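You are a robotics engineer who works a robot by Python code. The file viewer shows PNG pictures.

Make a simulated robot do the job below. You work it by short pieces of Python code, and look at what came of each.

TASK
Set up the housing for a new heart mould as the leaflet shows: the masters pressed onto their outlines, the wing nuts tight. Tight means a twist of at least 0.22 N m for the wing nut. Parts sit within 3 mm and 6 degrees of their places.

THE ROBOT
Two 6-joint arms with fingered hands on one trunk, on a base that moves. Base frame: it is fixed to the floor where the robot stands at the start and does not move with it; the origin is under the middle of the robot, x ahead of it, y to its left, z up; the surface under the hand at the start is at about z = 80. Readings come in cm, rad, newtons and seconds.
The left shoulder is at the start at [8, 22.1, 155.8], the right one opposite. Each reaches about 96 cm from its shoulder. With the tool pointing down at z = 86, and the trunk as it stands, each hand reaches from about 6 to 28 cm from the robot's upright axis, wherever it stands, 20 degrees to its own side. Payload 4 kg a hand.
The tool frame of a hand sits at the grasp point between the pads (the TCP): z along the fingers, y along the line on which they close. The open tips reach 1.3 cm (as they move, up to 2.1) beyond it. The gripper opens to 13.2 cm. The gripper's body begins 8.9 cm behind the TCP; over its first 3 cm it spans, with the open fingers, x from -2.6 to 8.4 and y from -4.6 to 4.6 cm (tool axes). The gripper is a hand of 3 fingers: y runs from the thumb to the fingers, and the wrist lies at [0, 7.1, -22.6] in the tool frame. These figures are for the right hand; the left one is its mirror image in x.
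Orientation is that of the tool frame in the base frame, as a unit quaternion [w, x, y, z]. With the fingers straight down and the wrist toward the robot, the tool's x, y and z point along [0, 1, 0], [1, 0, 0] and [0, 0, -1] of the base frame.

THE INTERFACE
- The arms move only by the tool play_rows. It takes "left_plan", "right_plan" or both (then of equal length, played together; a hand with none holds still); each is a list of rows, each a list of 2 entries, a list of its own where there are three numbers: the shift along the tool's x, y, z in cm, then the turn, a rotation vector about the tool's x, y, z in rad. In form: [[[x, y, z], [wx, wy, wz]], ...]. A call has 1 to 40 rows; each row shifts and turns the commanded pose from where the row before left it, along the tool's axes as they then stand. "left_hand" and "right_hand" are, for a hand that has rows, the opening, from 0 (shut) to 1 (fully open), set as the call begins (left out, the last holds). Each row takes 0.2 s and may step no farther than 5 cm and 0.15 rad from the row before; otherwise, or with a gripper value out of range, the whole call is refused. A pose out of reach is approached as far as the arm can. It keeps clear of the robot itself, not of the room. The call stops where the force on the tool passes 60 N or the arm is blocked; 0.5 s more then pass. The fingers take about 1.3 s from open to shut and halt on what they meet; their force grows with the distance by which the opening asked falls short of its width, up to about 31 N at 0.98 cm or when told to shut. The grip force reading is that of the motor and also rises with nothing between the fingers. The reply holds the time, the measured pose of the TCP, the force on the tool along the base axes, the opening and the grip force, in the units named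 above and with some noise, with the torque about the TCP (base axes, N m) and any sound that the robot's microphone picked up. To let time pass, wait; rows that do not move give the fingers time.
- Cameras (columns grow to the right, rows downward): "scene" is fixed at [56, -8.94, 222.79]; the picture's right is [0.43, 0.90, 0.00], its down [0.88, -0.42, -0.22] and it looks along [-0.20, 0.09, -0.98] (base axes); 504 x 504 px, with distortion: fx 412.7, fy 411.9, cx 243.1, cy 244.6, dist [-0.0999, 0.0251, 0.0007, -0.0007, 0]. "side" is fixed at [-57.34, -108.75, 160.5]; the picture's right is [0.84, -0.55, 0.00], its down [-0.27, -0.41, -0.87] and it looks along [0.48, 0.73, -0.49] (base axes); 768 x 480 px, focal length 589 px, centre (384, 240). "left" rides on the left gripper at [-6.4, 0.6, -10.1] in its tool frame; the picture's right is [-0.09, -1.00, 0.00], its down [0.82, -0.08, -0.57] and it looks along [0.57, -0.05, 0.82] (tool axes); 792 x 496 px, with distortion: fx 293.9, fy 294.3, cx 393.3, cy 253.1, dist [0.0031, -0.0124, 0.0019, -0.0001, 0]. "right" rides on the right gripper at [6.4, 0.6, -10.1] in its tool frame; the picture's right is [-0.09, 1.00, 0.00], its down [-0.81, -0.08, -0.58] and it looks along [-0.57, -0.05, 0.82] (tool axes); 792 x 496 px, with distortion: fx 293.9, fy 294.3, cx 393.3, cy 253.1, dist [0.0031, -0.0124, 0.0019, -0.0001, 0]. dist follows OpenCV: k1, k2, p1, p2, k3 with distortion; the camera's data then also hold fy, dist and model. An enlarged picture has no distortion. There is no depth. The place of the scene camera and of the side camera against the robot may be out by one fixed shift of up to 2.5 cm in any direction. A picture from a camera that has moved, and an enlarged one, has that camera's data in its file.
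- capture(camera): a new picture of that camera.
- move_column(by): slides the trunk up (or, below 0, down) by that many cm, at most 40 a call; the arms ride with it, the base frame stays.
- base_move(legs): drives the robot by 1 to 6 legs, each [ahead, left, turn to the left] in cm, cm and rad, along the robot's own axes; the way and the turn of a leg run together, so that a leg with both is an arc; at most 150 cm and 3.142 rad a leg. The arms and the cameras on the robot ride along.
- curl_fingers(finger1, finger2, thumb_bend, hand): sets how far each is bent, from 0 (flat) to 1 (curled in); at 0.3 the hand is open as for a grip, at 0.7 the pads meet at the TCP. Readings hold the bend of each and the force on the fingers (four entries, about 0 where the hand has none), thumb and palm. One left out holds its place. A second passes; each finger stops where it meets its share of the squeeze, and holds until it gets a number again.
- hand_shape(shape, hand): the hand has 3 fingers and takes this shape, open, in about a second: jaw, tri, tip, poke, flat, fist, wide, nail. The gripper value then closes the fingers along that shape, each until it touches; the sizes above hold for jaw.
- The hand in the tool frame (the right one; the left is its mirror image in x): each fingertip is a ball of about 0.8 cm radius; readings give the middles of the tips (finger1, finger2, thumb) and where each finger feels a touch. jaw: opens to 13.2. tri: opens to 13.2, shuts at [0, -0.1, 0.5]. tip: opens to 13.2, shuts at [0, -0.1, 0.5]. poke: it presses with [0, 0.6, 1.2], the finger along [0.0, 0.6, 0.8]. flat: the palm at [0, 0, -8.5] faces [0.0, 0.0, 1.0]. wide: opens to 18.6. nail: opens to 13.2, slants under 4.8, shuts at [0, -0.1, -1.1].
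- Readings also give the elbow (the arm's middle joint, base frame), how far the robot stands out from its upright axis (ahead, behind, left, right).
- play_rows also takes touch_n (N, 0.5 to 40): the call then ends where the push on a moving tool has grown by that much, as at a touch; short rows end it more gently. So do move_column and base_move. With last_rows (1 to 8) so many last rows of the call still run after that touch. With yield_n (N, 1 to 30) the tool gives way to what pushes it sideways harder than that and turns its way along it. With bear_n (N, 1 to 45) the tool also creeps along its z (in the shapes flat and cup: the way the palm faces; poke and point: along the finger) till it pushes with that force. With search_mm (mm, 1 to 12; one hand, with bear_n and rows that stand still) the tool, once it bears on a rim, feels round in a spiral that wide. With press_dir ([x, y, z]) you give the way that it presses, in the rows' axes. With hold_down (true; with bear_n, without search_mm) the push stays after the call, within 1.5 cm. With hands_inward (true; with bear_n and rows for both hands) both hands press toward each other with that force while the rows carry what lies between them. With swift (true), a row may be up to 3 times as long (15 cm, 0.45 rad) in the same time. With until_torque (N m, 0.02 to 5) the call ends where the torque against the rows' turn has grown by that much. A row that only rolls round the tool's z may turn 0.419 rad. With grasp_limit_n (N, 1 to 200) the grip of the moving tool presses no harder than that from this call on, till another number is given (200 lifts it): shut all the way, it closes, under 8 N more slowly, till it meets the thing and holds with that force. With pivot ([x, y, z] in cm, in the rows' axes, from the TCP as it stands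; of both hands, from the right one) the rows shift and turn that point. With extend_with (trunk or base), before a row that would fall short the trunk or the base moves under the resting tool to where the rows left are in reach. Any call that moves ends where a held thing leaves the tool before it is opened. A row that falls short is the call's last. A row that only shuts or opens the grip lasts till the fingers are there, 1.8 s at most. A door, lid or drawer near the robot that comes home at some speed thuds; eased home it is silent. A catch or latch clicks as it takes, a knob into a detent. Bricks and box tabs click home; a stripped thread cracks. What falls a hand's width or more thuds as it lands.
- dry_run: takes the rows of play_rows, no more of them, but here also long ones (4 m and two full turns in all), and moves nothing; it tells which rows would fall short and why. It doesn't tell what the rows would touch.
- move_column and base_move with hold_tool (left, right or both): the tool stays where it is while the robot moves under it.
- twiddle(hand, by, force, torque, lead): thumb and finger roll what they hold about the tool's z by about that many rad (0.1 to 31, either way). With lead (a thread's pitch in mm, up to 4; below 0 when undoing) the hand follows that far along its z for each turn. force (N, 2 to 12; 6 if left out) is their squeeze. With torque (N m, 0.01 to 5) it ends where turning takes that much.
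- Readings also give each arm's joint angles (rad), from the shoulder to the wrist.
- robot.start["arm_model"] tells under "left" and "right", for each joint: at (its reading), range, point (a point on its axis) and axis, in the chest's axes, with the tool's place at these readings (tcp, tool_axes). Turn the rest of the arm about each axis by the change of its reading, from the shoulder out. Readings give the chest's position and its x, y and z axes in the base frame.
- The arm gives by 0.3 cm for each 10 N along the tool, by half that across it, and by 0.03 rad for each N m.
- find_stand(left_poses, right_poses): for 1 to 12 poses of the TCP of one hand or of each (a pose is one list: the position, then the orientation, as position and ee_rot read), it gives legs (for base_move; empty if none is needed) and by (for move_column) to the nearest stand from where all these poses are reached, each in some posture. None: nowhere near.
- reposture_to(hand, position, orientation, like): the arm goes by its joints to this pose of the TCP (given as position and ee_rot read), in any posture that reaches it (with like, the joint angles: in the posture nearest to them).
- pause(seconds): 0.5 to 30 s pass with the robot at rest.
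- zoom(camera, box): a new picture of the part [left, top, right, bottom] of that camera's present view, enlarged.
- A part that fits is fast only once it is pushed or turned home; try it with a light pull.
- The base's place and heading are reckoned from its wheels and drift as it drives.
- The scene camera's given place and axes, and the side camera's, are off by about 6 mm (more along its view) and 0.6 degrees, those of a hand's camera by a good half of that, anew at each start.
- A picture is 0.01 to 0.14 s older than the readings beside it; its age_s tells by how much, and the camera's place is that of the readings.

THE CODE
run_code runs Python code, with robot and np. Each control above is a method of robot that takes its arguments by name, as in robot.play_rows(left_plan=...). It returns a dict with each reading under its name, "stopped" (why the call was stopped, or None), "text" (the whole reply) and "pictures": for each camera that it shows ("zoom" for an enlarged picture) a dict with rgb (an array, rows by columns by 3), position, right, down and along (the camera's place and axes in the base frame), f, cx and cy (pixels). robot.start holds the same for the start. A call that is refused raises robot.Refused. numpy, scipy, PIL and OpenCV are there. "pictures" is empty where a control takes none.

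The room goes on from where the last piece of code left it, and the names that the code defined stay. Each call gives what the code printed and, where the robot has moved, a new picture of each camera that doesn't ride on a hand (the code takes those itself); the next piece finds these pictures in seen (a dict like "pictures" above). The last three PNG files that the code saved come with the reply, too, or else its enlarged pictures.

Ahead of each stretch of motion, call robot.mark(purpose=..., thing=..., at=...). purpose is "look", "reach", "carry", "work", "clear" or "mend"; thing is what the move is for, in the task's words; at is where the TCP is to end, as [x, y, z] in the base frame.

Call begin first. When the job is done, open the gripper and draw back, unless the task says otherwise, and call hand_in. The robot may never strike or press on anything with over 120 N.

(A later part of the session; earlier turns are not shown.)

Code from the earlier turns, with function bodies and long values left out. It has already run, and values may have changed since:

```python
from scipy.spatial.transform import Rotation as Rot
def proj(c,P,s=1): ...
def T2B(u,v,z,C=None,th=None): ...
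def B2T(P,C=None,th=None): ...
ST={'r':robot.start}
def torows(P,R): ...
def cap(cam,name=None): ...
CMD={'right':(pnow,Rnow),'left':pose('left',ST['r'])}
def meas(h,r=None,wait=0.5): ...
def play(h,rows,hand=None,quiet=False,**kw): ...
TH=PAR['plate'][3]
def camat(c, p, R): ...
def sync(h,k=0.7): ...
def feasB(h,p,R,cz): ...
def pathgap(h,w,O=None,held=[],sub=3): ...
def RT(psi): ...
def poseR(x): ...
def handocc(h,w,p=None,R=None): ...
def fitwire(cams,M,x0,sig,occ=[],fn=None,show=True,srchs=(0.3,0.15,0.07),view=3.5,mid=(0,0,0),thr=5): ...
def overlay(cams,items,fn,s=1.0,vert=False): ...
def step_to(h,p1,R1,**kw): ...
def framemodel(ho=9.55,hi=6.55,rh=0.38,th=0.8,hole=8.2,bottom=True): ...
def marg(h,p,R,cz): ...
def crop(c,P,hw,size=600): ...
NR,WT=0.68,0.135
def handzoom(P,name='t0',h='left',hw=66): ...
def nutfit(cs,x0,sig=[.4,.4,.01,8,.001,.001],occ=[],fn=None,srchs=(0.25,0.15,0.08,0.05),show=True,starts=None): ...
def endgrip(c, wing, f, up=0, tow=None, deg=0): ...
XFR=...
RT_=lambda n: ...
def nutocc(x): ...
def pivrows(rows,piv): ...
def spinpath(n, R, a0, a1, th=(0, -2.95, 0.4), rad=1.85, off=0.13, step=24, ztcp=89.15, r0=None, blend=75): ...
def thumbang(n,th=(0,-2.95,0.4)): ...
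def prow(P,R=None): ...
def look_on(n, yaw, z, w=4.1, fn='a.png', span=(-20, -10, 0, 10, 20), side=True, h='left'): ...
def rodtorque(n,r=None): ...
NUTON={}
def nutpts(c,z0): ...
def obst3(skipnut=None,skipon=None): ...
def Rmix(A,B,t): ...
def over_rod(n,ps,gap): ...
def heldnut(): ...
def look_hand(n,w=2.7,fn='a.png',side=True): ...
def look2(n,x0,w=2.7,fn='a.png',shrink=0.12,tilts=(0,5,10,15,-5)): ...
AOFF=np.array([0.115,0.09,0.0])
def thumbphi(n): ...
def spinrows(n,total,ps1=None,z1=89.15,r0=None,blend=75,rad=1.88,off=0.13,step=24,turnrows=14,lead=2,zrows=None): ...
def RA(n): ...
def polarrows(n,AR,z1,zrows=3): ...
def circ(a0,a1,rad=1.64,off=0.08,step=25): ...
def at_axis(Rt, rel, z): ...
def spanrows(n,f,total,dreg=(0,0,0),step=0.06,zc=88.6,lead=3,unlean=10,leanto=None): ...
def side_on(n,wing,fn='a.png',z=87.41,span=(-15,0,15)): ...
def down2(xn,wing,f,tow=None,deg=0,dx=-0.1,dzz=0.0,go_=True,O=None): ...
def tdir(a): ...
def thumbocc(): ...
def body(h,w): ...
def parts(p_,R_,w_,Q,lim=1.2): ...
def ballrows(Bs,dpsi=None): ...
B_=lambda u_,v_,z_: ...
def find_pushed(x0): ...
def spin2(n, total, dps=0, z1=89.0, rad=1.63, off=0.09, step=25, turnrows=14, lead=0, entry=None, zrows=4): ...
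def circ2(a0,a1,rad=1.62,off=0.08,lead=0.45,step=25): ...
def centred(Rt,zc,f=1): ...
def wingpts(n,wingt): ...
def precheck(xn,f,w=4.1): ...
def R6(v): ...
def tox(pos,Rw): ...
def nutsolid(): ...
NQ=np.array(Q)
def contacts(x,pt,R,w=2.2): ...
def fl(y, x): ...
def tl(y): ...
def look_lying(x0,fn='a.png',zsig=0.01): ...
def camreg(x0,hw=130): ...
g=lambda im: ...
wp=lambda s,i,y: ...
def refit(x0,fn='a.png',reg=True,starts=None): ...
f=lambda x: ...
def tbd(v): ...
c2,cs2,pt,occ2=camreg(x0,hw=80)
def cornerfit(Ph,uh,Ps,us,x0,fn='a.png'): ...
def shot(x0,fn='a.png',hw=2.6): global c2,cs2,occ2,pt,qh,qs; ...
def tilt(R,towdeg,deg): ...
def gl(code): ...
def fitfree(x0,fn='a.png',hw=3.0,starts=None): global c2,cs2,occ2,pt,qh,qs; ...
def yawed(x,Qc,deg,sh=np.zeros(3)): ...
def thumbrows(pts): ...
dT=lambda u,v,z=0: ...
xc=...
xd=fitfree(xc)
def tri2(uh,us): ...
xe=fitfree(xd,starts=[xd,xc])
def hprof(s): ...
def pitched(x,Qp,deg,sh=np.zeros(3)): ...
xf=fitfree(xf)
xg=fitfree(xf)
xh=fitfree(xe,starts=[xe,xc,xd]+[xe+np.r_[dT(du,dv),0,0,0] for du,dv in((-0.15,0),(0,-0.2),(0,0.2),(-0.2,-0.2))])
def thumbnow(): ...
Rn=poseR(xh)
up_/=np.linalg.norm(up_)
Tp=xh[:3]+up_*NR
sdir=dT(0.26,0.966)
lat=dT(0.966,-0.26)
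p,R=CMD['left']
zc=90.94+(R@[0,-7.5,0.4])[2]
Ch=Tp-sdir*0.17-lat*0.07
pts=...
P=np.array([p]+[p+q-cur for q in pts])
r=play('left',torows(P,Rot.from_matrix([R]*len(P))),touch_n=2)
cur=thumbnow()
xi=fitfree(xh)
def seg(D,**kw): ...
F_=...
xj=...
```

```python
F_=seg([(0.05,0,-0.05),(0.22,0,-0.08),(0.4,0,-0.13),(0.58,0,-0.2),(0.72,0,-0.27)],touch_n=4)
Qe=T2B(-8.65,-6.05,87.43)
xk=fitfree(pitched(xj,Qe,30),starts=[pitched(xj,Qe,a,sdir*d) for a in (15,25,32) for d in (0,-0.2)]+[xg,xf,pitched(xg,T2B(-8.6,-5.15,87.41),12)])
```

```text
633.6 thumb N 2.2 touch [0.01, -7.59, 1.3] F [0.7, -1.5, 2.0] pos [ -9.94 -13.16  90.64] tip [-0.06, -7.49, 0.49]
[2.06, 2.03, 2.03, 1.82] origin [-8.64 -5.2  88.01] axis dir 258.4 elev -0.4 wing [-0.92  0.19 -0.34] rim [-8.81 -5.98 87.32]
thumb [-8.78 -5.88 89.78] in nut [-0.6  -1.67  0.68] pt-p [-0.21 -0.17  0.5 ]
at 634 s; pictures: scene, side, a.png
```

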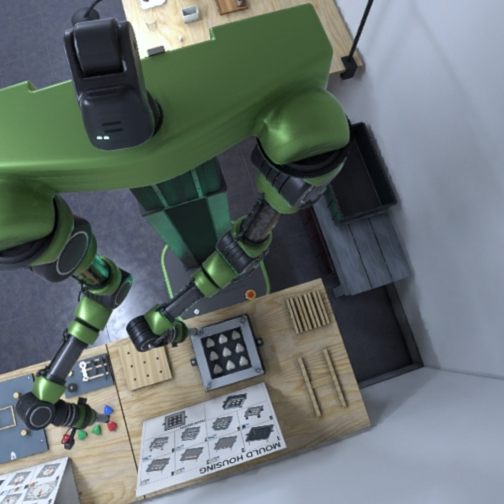

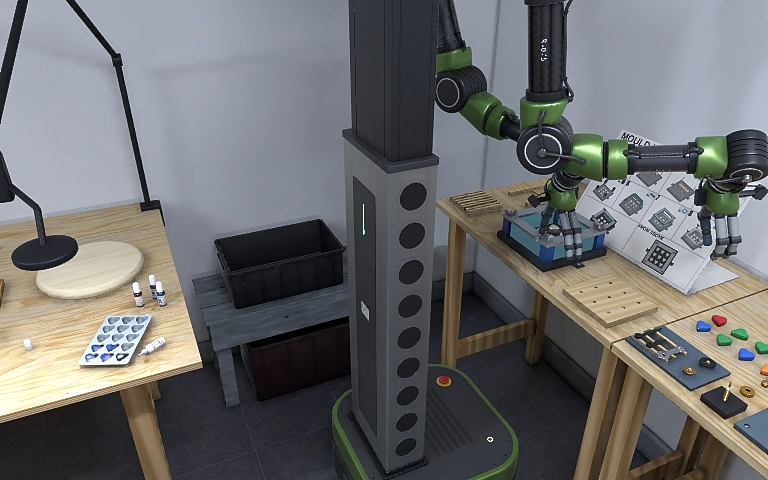

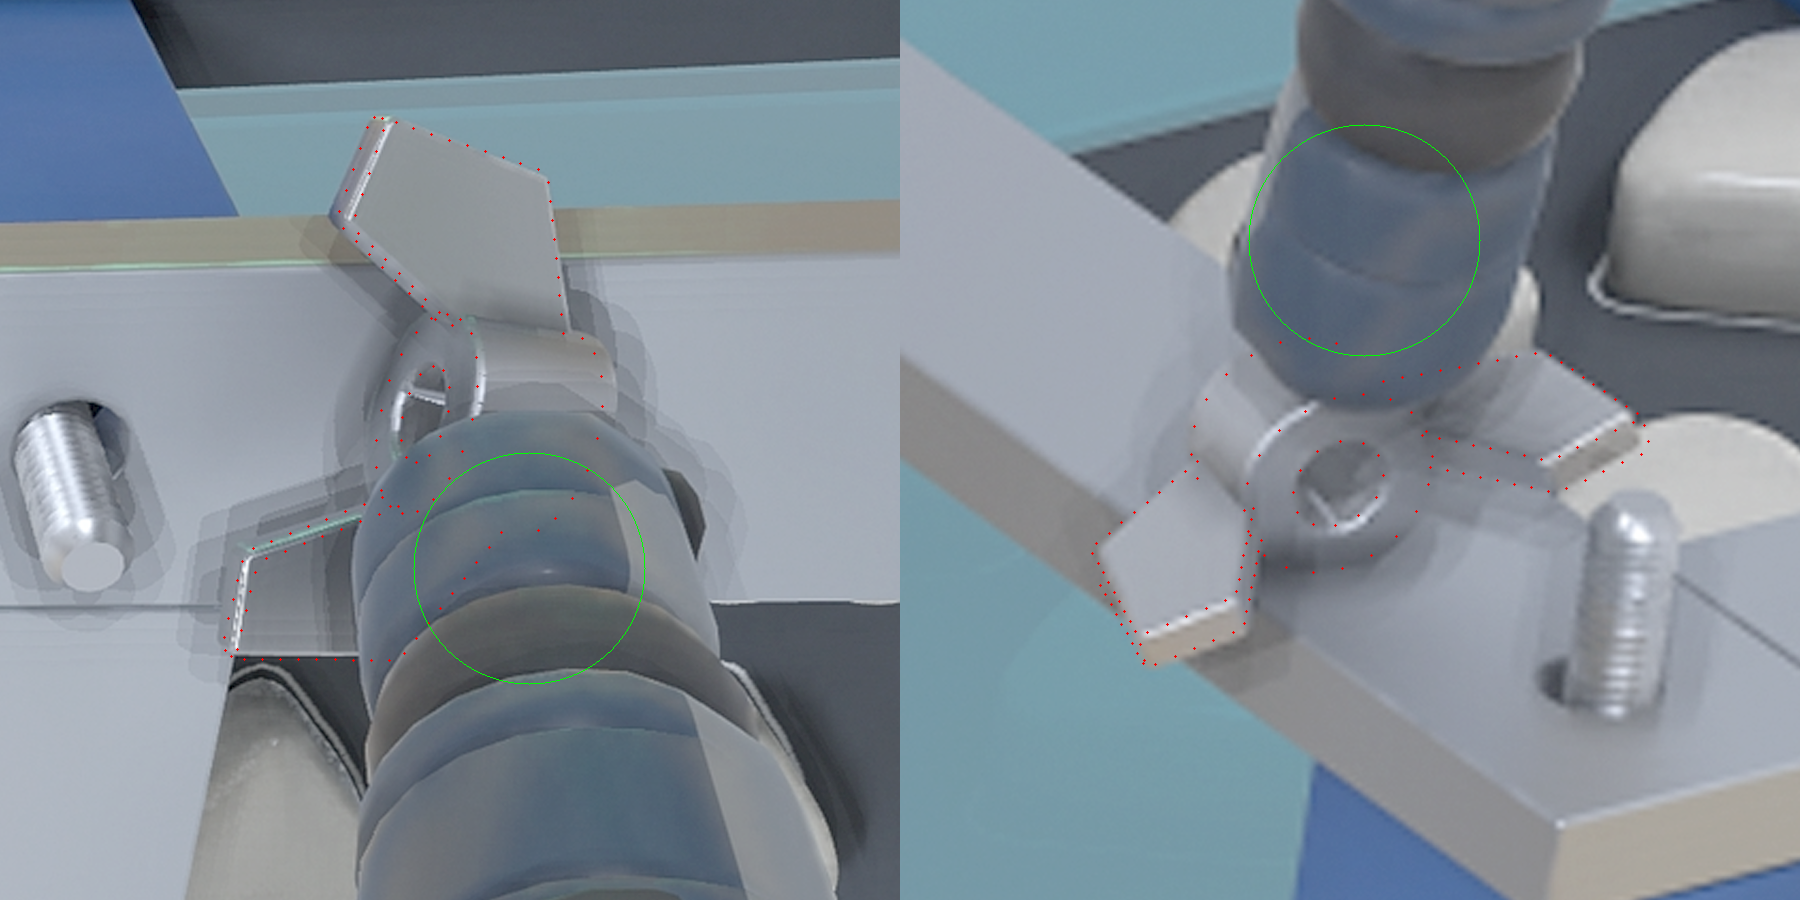

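```python
sdir=dT(0.24,0.97); lat=dT(0.97,-0.24)
F_=seg([(0.1,0,0.02),(0.3,0,0.075),(0.52,0,0.115),(0.75,0,0.135)],touch_n=5)
Qe=T2B(-8.64,-5.2,87.41)
xm=fitfree(pitched(xk,Qe,28),starts=[pitched(xk,Qe,a,sdir*d) for a,d in ((0,0.6),(0,0.3),(10,0.4),(20,0.2),(20,0),(30,0),(40,0),(90,0))])
```

```text
635.0 thumb N 0.8 touch [-0.02, -7.33, 1.22] F [-2.0, 0.3, 0.9] pos [ -9.69 -12.37  90.7 ] tip [-0.06, -7.49, 0.49]
[2.06, 1.91, 1.91, 1.66] origin [-8.68 -5.09 88.07] axis dir 258.6 elev 17.2 wing [-0.94  0.08 -0.34] rim [-8.73 -5.29 87.42]
thumb [-8.45 -5.13 89.56] in nut [-0.72 -1.25  0.43] pt-p [-0.06 -0.17  0.14]
at 635 s; pictures: scene, side, a.png
```

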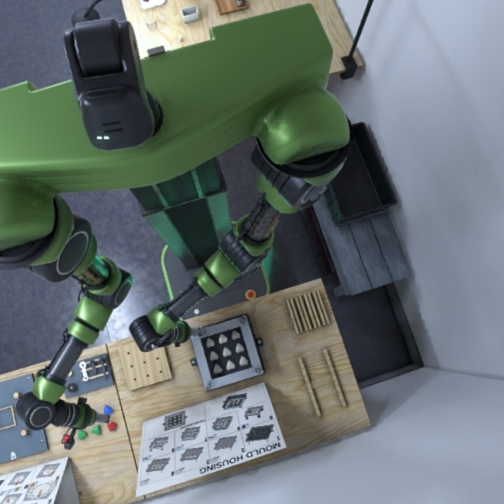

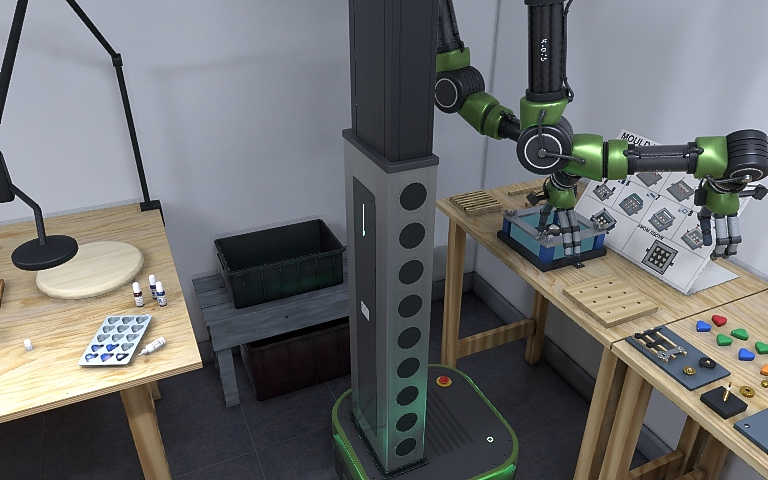

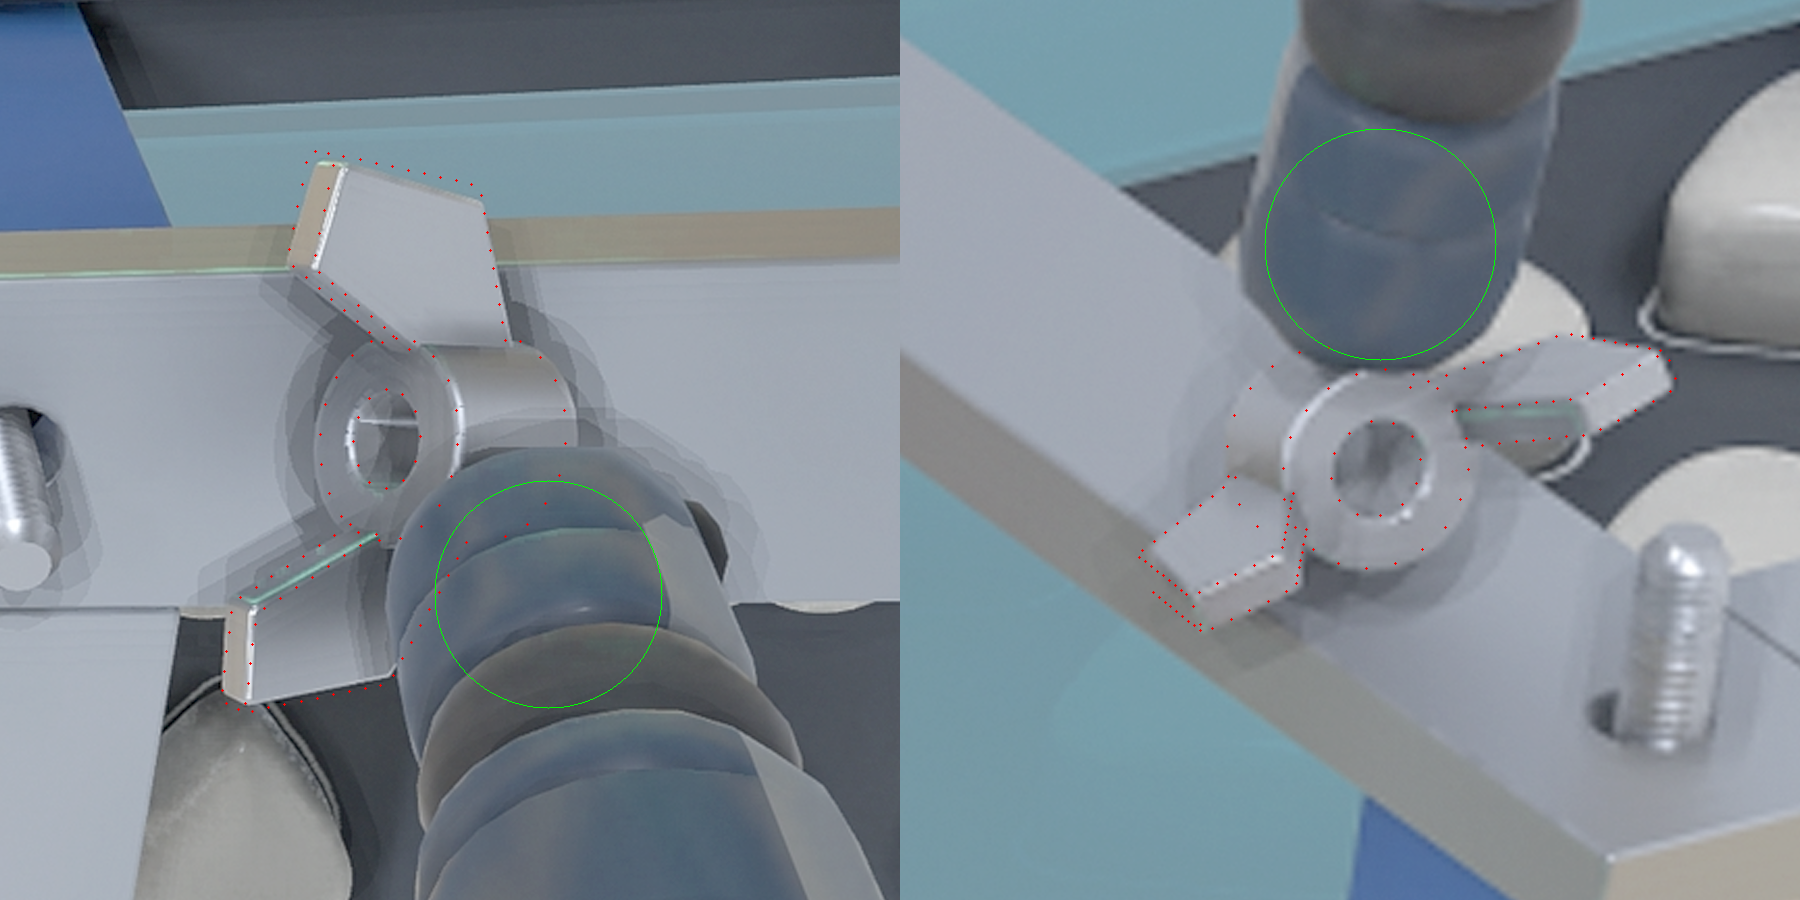

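```python
sdir=dT(0.2,0.98); lat=dT(0.98,-0.2)
F_=seg([(0.02,-0.03,-0.07),(0.18,-0.08,-0.11),(0.36,-0.13,-0.15),(0.52,-0.16,-0.19)],touch_n=6)
Qe=T2B(-8.73,-5.29,87.41)
xn_=fitfree(pitched(xm,Qe,20),starts=[pitched(xm,Qe,a,sdir*d) for a,d in ((0,0),(10,0),(20,0),(30,0),(20,-0.25),(35,-0.3),(73,0),(73,-0.4))])
```

```text
636.4 thumb N 2.0 touch [0.04, -7.14, 1.2] F [0.6, 1.1, 1.6] pos [ -9.7  -11.89  90.5 ] tip [0.02, -7.64, 0.34]
[2.22, 2.21, 2.0, 1.59] origin [-8.68 -4.94 88.06] axis dir 260.0 elev 29.4 wing [-0.95 -0.02 -0.32] rim [-8.74 -5.27 87.46]
thumb [-8.44 -4.48 89.59] in nut [-0.72 -1.41  0.32] pt-p [-0.11 -0.2   0.23]
at 637 s; pictures: scene, side, a.png
```

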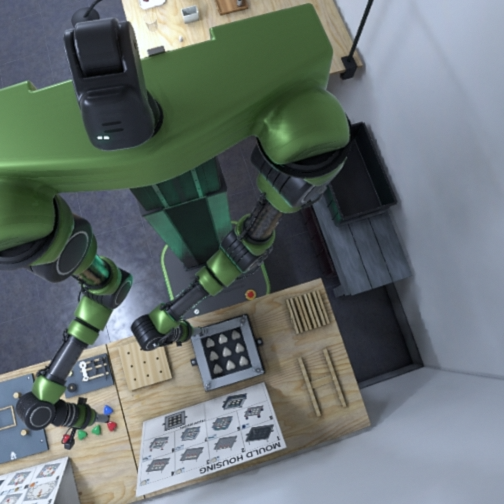

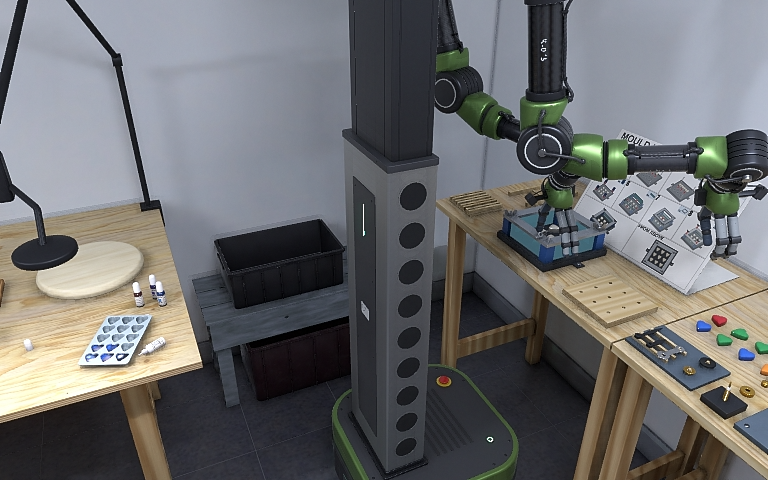

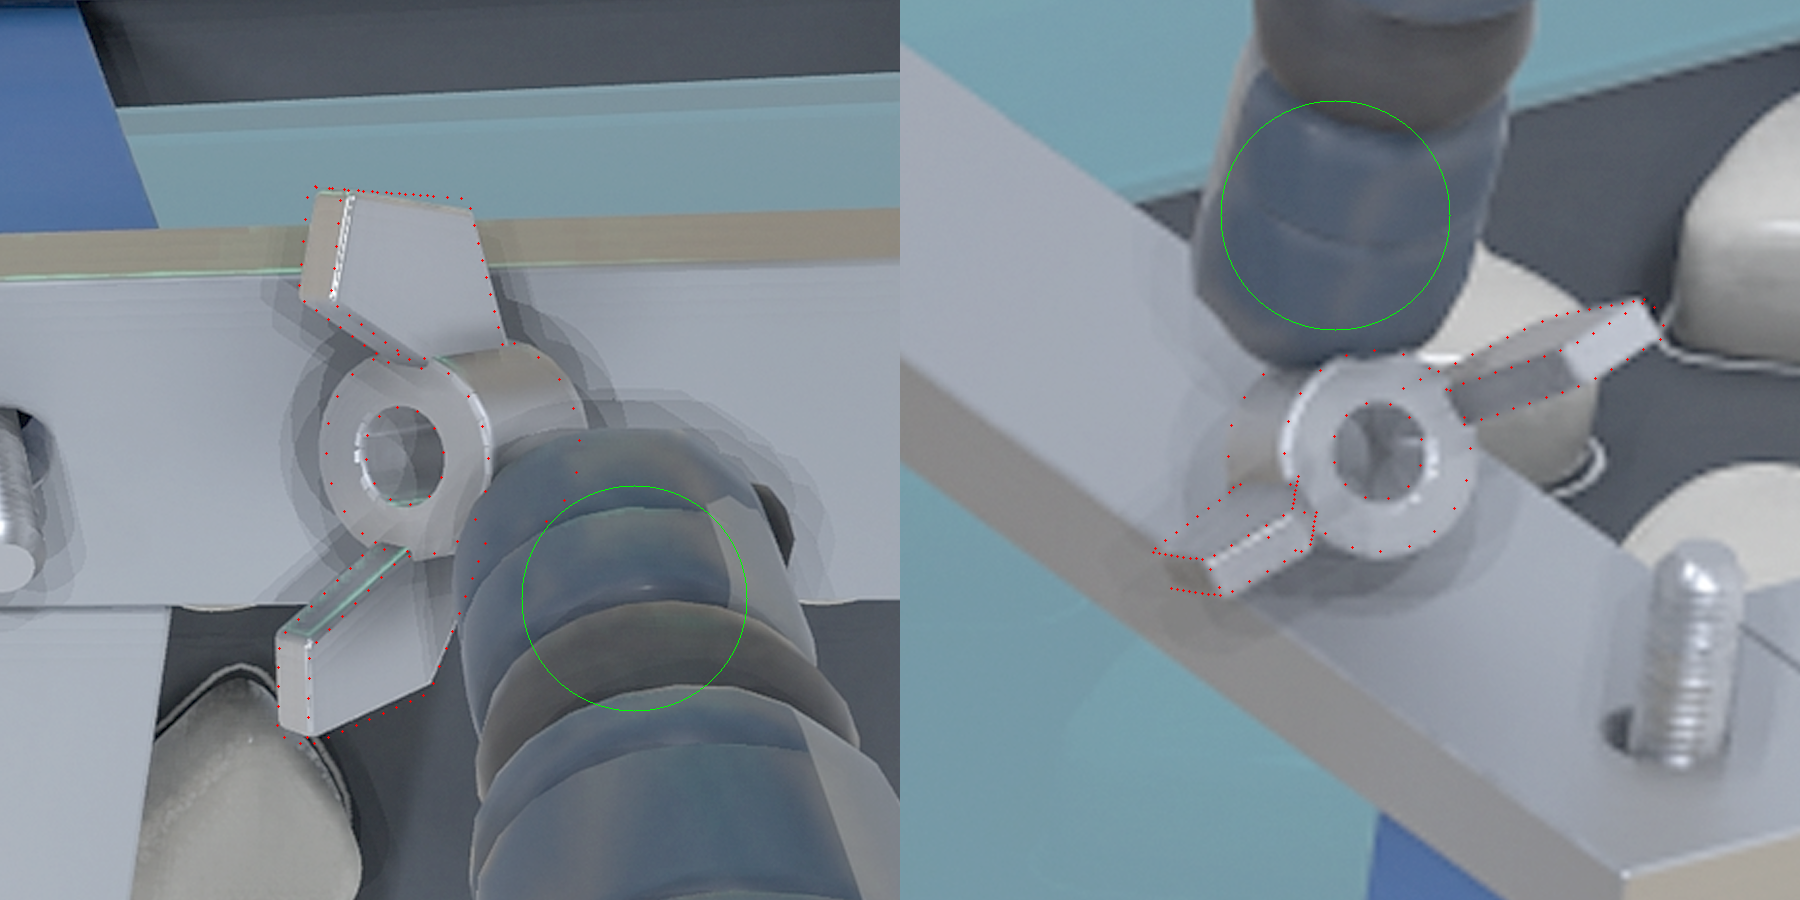

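```python
F_=seg([(0.17,-0.03,-0.09),(0.42,-0.06,-0.25),(0.68,-0.08,-0.45),(0.9,-0.08,-0.54),(1.15,-0.08,-0.52),(1.4,-0.08,-0.42)])
Qe=T2B(-8.74,-5.27,87.41)
xo=fitfree(pitched(xn_,Qe,60),starts=[pitched(xn_,Qe,a,sdir*d) for a,d in ((60,0),(60,-0.3),(60,-0.6),(60,-1.0),(30,-0.3),(10,-0.3))]+[xk,xi])
```

```text
638.3 thumb N 0.0 touch None F [0.0, 0.0, 0.0] pos [ -9.6  -10.51  90.06] tip [0.02, -7.56, 0.38]
[1.97, 1.96, 1.71, 1.2] origin [-8.41 -4.62 87.27] axis dir 102.9 elev 88.5 wing [-0.98 -0.2  -0.  ] rim [-8.61 -3.97 87.25]
thumb [-8.4  -3.   89.32] in nut [-0.35 -1.53  2.1 ] pt-p [-0.22 -0.01  0.41]
at 638 s; pictures: scene, side, a.png
```

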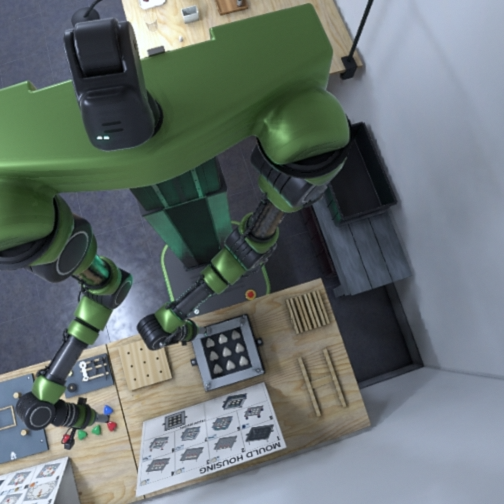

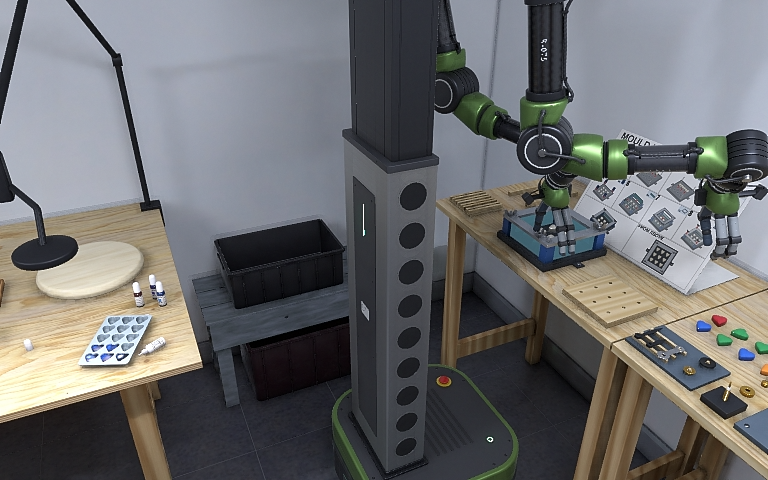

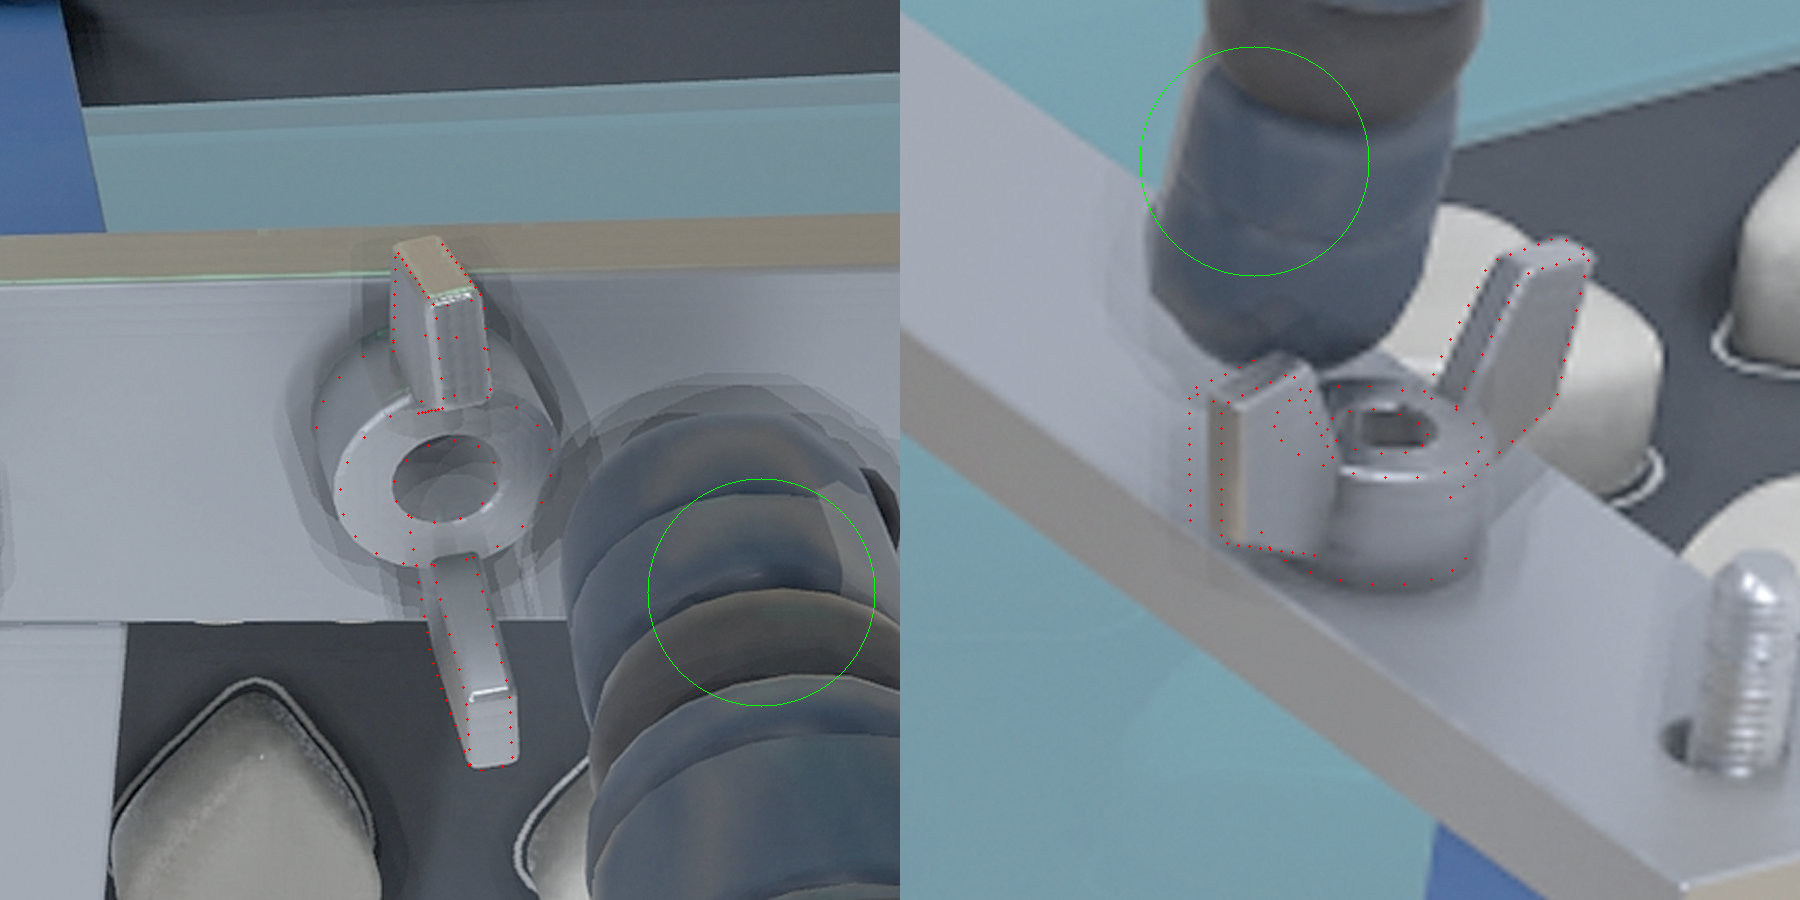

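```python
x0=np.r_[T2B(-8.5,-4.65,87.41),11+TH,0,0]
cb=[crop(q,x0[:3]+[0,0,0.8],2.6) for q in (c2,cs2)]
xu=nutfit([c2,cs2],x0,occ=occ2,fn='a.png')
for ps in (-100,-116,-140,-160,-183,-200):
    print(ps,[feasB('left',T2B(u,v,z),RT(ps),158.35) for u,v,z in((-8.5,-4.0,91.1),(-8.5,-4.0,89.0),(-8.2,-7.6,90.7),(-8.2,-8,89))])
```

```text
nut [-8.56 -4.85 87.41] yaw 13.9 tilt [0. 0.] scores [np.float64(1.63), np.float64(1.62), np.float64(1.59), np.float64(1.59)]
-100 ['rel-38:0.01/j4/e1.38', 'rel-38:0.07/j4/e1.30', 'rel-36:0.03/j4/e1.24', 'rel-36:0.08/j4/e1.16']
-116 ['rel-52:0.12/j4/e1.43', 'rel-52:0.18/j4/e1.35', 'rel-51:0.13/j4/e1.30', 'rel-50:0.18/j4/e1.21']
-140 ['rel-74:0.34/j4/e1.51', 'rel-74:0.39/j4/e1.43', 'rel-73:0.34/j4/e1.39', 'rel-72:0.38/j4/e1.31']
-160 ['rel-94:0.55/j4/e1.57', 'rel-94:0.60/j4/e1.50', 'rel-92:0.54/j4/e1.46', 'rel-92:0.58/j4/e1.39']
-183 ['rel-118:0.72/j0/e1.64', 'rel-118:0.72/j0/e1.57', 'rel-116:0.69/j0/e1.54', 'rel-116:0.68/j0/e1.47']
-200 ['rel-138:0.77/j0/e1.68', 'rel-138:0.77/j0/e1.61', 'rel-135:0.72/j0/e1.59', 'rel-135:0.72/j0/e1.52']
at 638 s; pictures: a.png
```

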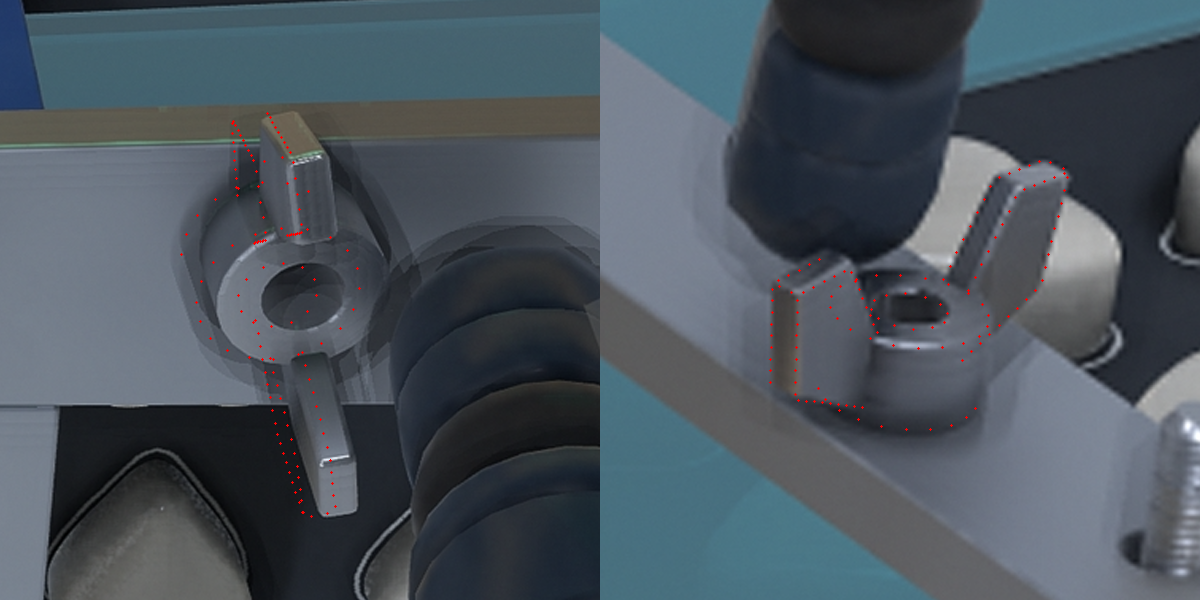

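```python
cN=T2B(-8.5,-4.7,87.3)+AOFF; wingN=-168
ph,Rh=endgrip(cN,wingN,1,up=2.1); p,R=CMD['left']; print(B2T(p),B2T(ph))
K_=[(0,0,0),(0,0.0,0.55),(0.02,0.04,1.25),(0.1,0.13,1.65),(0.22,0.23,1.8),(0.36,0.33,1.85),(0.5,0.43,1.85),(0.63,0.53,1.8),(0.75,0.63,1.75),(0.85,0.73,1.6),(0.93,0.82,1.45),(0.98,0.91,1.25),(1,0.97,1.05),(1,1,ph[2]-p[2])]
P=np.array([p+(ph-p)*[t,t,0]+[0,0,h] for t,ro_,h in K_]); P[1:3]+=dT(0.03,0.2); Rs=Rot.from_matrix([Rmix(R,Rh,ro_) for t,ro_,h in K_]); rows=torows(P,Rs)
print([round(float(np.linalg.norm(w)),3) for s,w in rows]); print([round(marg('left',a,b,158.35),2) for a,b in zip(P,Rs.as_matrix())]); print(robot.dry_run(left_plan=rows)['text'][:100])
O=obst3(); O['nut']=nutpts(T2B(-8.5,-4.7,0),87.41); ST['path_left']=(P[2:],Rs[2:],None); print(pathgap('left',13.1,O),pathgap('left',6,O),pathgap('left',4.1,O))
```

```text
[ -9.499 -10.329  90.02 ] [-8.407 -3.993 91.02 ]
[0.0, 0.058, 0.13, 0.144, 0.144, 0.144, 0.144, 0.144, 0.144, 0.13, 0.13, 0.086, 0.043]
[0.1, 0.09, 0.08, 0.11, 0.16, 0.22, 0.3, 0.38, 0.46, 0.55, 0.64, 0.72, 0.72, 0.72]
every row is in reach
left fingertips at the last pose, as now bent (base frame): [[41.5, -14.7, 90.
{'frame': (1.92, 0.0), 'walls': (2.75, 0.0), 'nut': (0.24, 0.0)} {'rods': (1.42, 0.0), 'frame': (2.35, 0.0), 'post4': (3.19, 0.0), 'walls': (3.15, 0.0), 'nut': (0.65, 0.0)} {'rods': (1.03, 0.0), 'frame': (2.45, 0.0), 'post4': (3.24, 0.0), 'walls': (3.26, 0.0), 'nut': (0.89, 0.0)}
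at 638 s; pictures: scene, side
```

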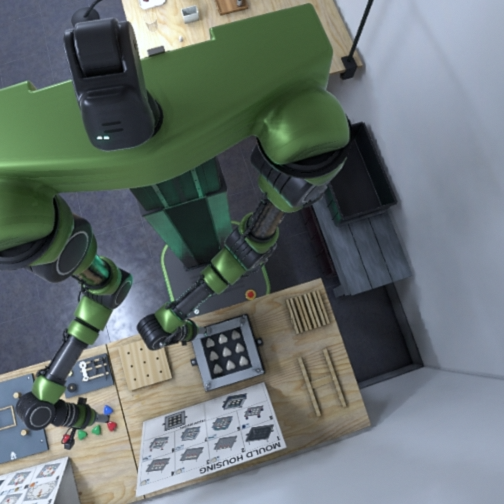

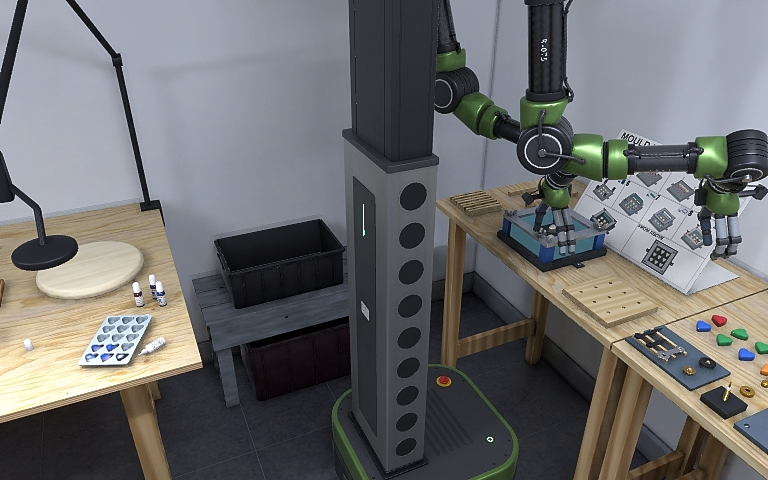

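```python
robot.mark(purpose='reach',thing='last wing nut',at=ph.round(1).tolist())
r=play('left',rows[:3]); r=play('left',rows[3:],hand=4.1/13.2); print(r['left_fingertips']); sync('left')
def framereg(w,extra_occ=[],fn=None):
    # the hand camera's pose against the top frame, from several windows; returns the frame's pose as seen
    p,R=CMD['left']; occ=handocc('left',w)+extra_occ; cams=[]; base=camat(dict(cap('left'),cam='left'),p-R[:,2]*0.22,R); cams.append(base)
    for n in ((-1,-1),(1,-1),(-1,1),(1,1)):
        Pn=RT_(n)+[0,0,-1.5]; uv=proj(base,Pn)[0]
        if 20<uv[0]<772 and 20<uv[1]<476 and (Pn-base['position'])@base['along']>3: cams.append(handzoom(Pn,name=f't{len(cams)}',hw=110))
    occ+= [(RT_(n)+[0,0,-1.2],RT_(n)+[0,0,-0.4],1.8) for n in NUTON]
    M=framemodel(9.6,6.8,0.41); x0=XFR+np.r_[AOFF,0,0,0]
    x=fitwire(cams[1:],M,x0,[.3,.3,.3,0.5,.005,.005],occ=occ,srchs=(0.35,0.2,0.1,0.06),show=True)
    if fn: overlay(cams[1:],[(M,x)],fn)
    Rr=poseR(x)@poseR(XFR).T; loc=lambda Pw:x[:3]+Rr@(Pw-XFR[:3])
    return x,loc
xfr,loc=framereg(4.1,nutocc(np.r_[cN,12+TH,0,0]),'b.png'); print('frame top at nut',loc(T2B(-8.5,-4.7,87.41))-T2B(-8.5,-4.7,87.41))
zN=loc(T2B(-8.5,-4.7,87.41))[2]
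c=handzoom(cN+[0,0,0.8],hw=110); xn=nutfit([c],np.r_[cN[:2],zN,12+TH,0,0],occ=handocc('left',4.1),fn='a.png'); nutfit([c],xn,sig=[.4,.4,.5,8,.001,.001],occ=handocc('left',4.1))
```

```text
t=639.5 left p=[ 46.67 -22.83  91.79] psi=-119.9 zax=[-0.015 -0.093] F=[0.6, -1.4, 0.2] T=[0.0, 0.02, 0.01] w=13.07 g=0.0 cz=158.35
t=642.0 left p=[ 48.4  -17.38  90.95] psi=168.8 zax=[-0.002 -0.007] F=[0.2, -0.5, 0.2] T=[0.01, -0.01, 0.02] w=3.99 g=0.0 cz=158.27
[[-1.13, 2.74, 0.53], [1.16, 2.96, 0.67], [0.09, -2.81, 0.44]]
wire [ 57.532 -14.478  87.326  -9.097   0.003  -0.003] n [71, 61] med 0.49
frame top at nut [ 0.079  0.054 -0.145]
nut [-8.6  -4.97 87.26] yaw 12.2 tilt [ 0. -0.] scores [np.float64(2.23), np.float64(1.64), np.float64(1.47), np.float64(1.38)]
nut [-8.58 -5.1  87.01] yaw 11.7 tilt [ 0. -0.] scores [np.float64(2.33), np.float64(2.33), np.float64(2.32), np.float64(2.32)]
at 642 s; pictures: scene, side, b.png, a.png
```

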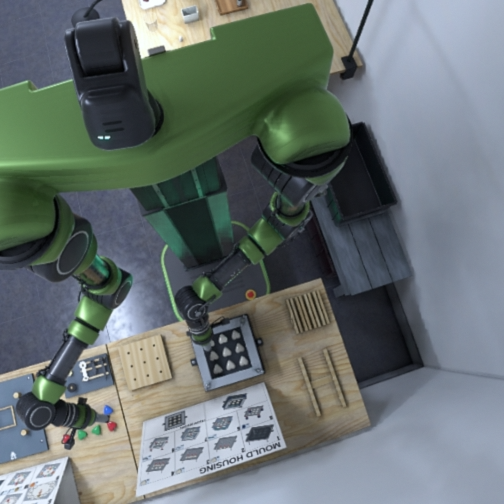

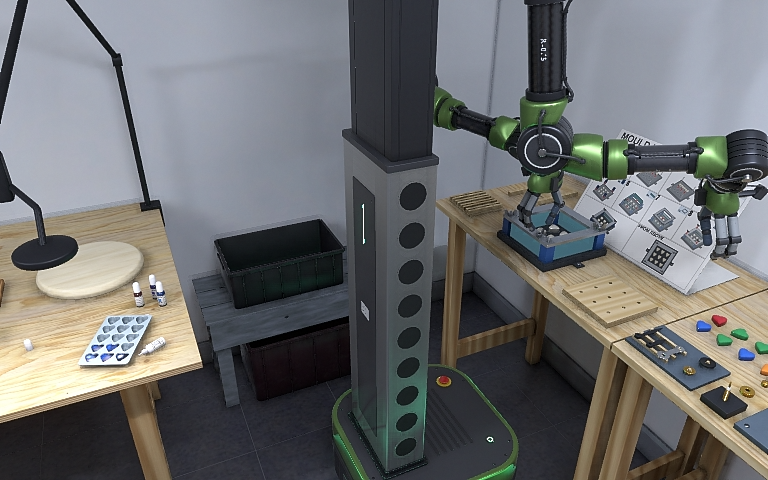

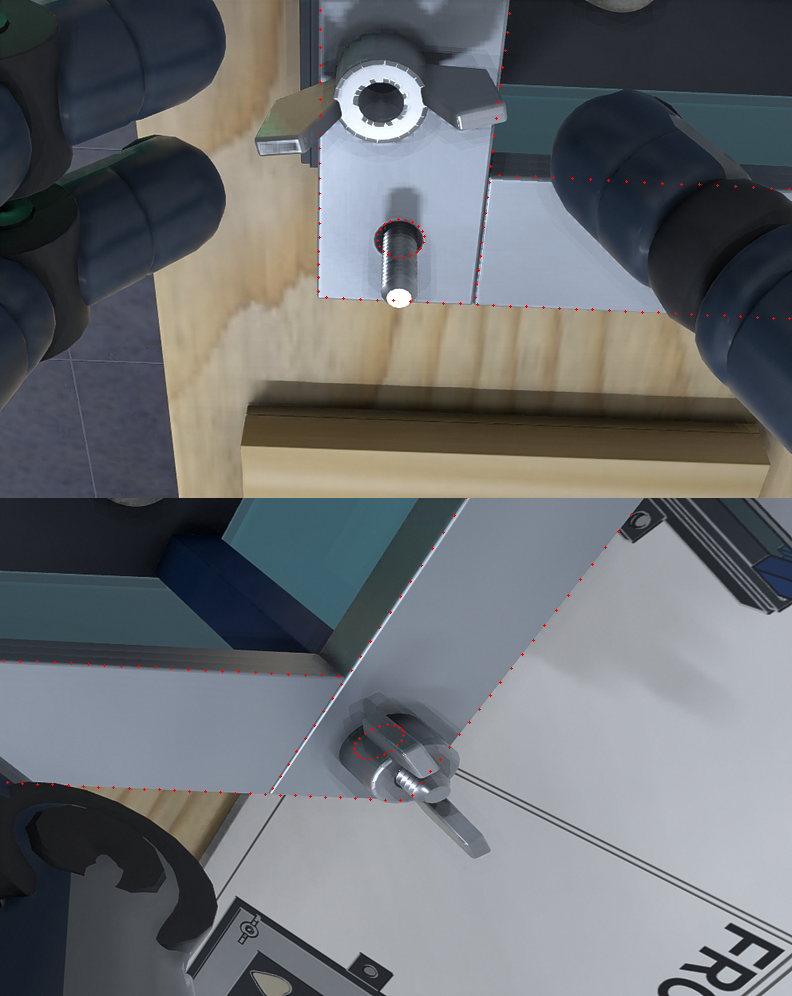

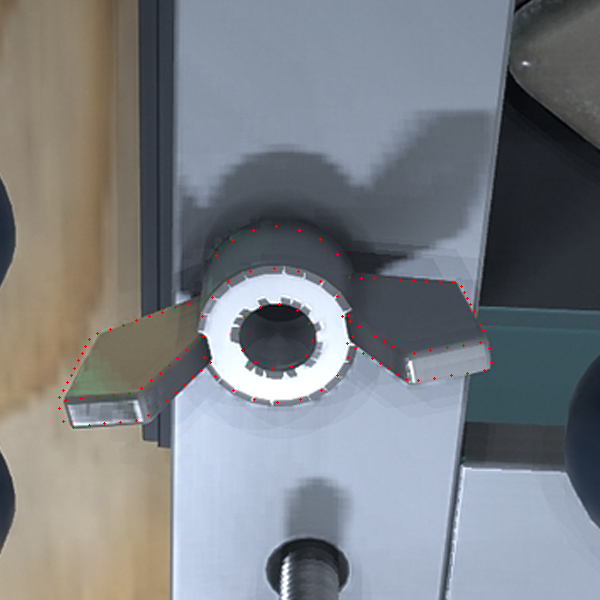

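```python
wingN=xn[3]-TH-180
r=down2(xn,wingN-0.5,1,dx=-0.03,dzz=zN-80)
def pre2(xn,w):
    xfr,loc=framereg(w,nutocc(xn)); z=loc(T2B(-8.6,-4.9,87.41))[2]; print('frame z',round(z,3),'tcp above',round(CMD['left'][0][2]-z,3),'shift',(loc(T2B(-8.6,-4.9,87.41))-T2B(-8.6,-4.9,87.41)).round(2))
    x0=xn.copy(); x0[2]=z; return precheck(x0,1,w)
xn2,t_,off_,an_=pre2(xn,4.1)
```

```text
move [-0.19 -0.21 -2.09]
t=643.8 left p=[ 48.27 -17.56  89.03] psi=168.2 zax=[-0.005 -0.004] F=[0.8, 0.4, -0.3] T=[-0.03, 0.0, 0.01] w=3.99 g=0.0 cz=158.27
[0.0, 0.0, 0.0, 0.1, 0.0, 0.0] [[-1.13, 2.74, 0.53], [1.16, 2.96, 0.67], [0.09, -2.81, 0.44]] None
wire [ 57.569 -14.405  87.318  -8.579   0.004  -0.003] n [70, 55, 0] med 0.42
frame z 87.255 tcp above 1.63 shift [ 0.15  0.04 -0.16]
nut [-8.53 -4.99 87.25] yaw 13.6 tilt [ 0. -0.] scores [np.float64(2.26), np.float64(2.24), np.float64(2.21), np.float64(2.2)]
grip point in tool [ 0.652 -0.099  0.431] free depth [ 0.744 -0.121  0.602] offset across 0.034 0.017 wing-psi 16.1
at 644 s; pictures: scene, side, a.png
```

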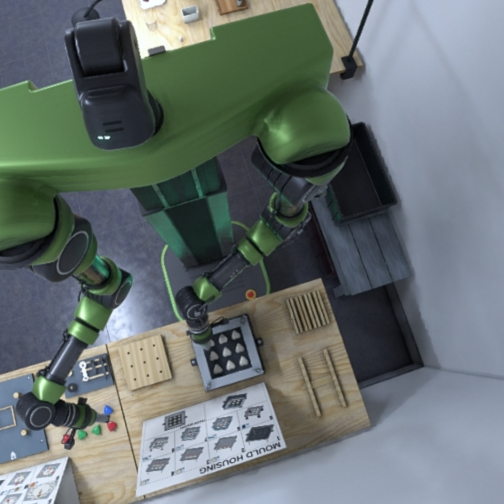

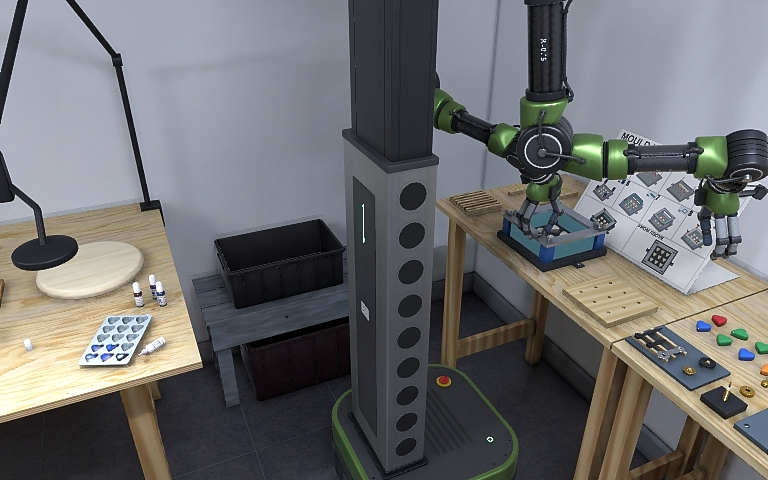

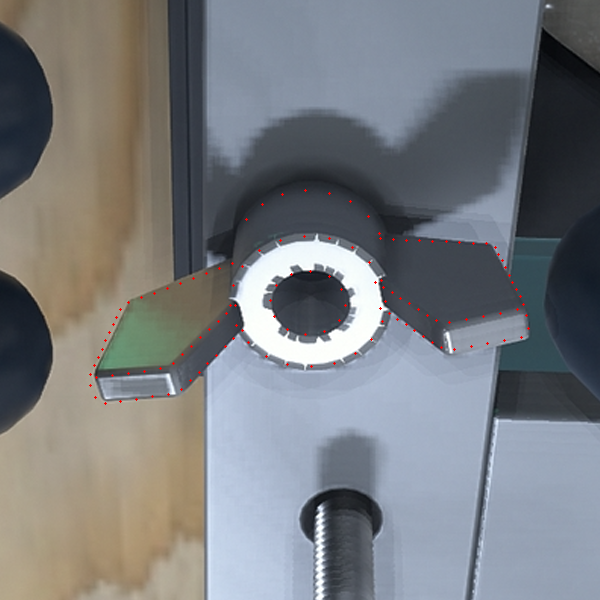

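```python
p,R=CMD['left']; Q_=Rot.from_euler('z',1.2,degrees=True).as_matrix(); cc_n=p+R@t_; R1=Q_@R; p1=cc_n+Q_@(p-cc_n)+R[:,0]*0.01+R[:,1]*-0.05
r=step_to('left',p1,R1,hand=3.7/13.2,grasp_limit_n=10); print(r['left_fingertips'],r['left_finger forces'])
xn2,t_,off_,an_=pre2(xn2,3.7)
```

```text
t=644.5 left p=[ 48.33 -17.68  88.87] psi=169.7 zax=[-0.005 -0.004] F=[0.2, 0.1, -0.5] T=[0.01, -0.02, 0.0] w=3.74 g=0.1 cz=158.27
[[-1.21, 2.7, 0.57], [1.19, 2.6, 0.53], [0.01, -2.73, 0.41]] [0.0, 0.0, 0.1, 0.1, 0.1, 0.0]
wire [ 57.531 -14.405  87.423  -8.736   0.003  -0.003] n [67, 57, 0] med 0.28
frame z 87.355 tcp above 1.529 shift [ 0.1   0.07 -0.05]
nut [-8.57 -4.97 87.35] yaw 11.8 tilt [ 0. -0.] scores [np.float64(2.32), np.float64(2.28), np.float64(2.27), np.float64(2.27)]
grip point in tool [ 0.623 -0.014  0.33 ] free depth [ 0.748 -0.017  0.533] offset across -0.018 -0.008 wing-psi 13.1
at 645 s; pictures: scene, side, a.png
```

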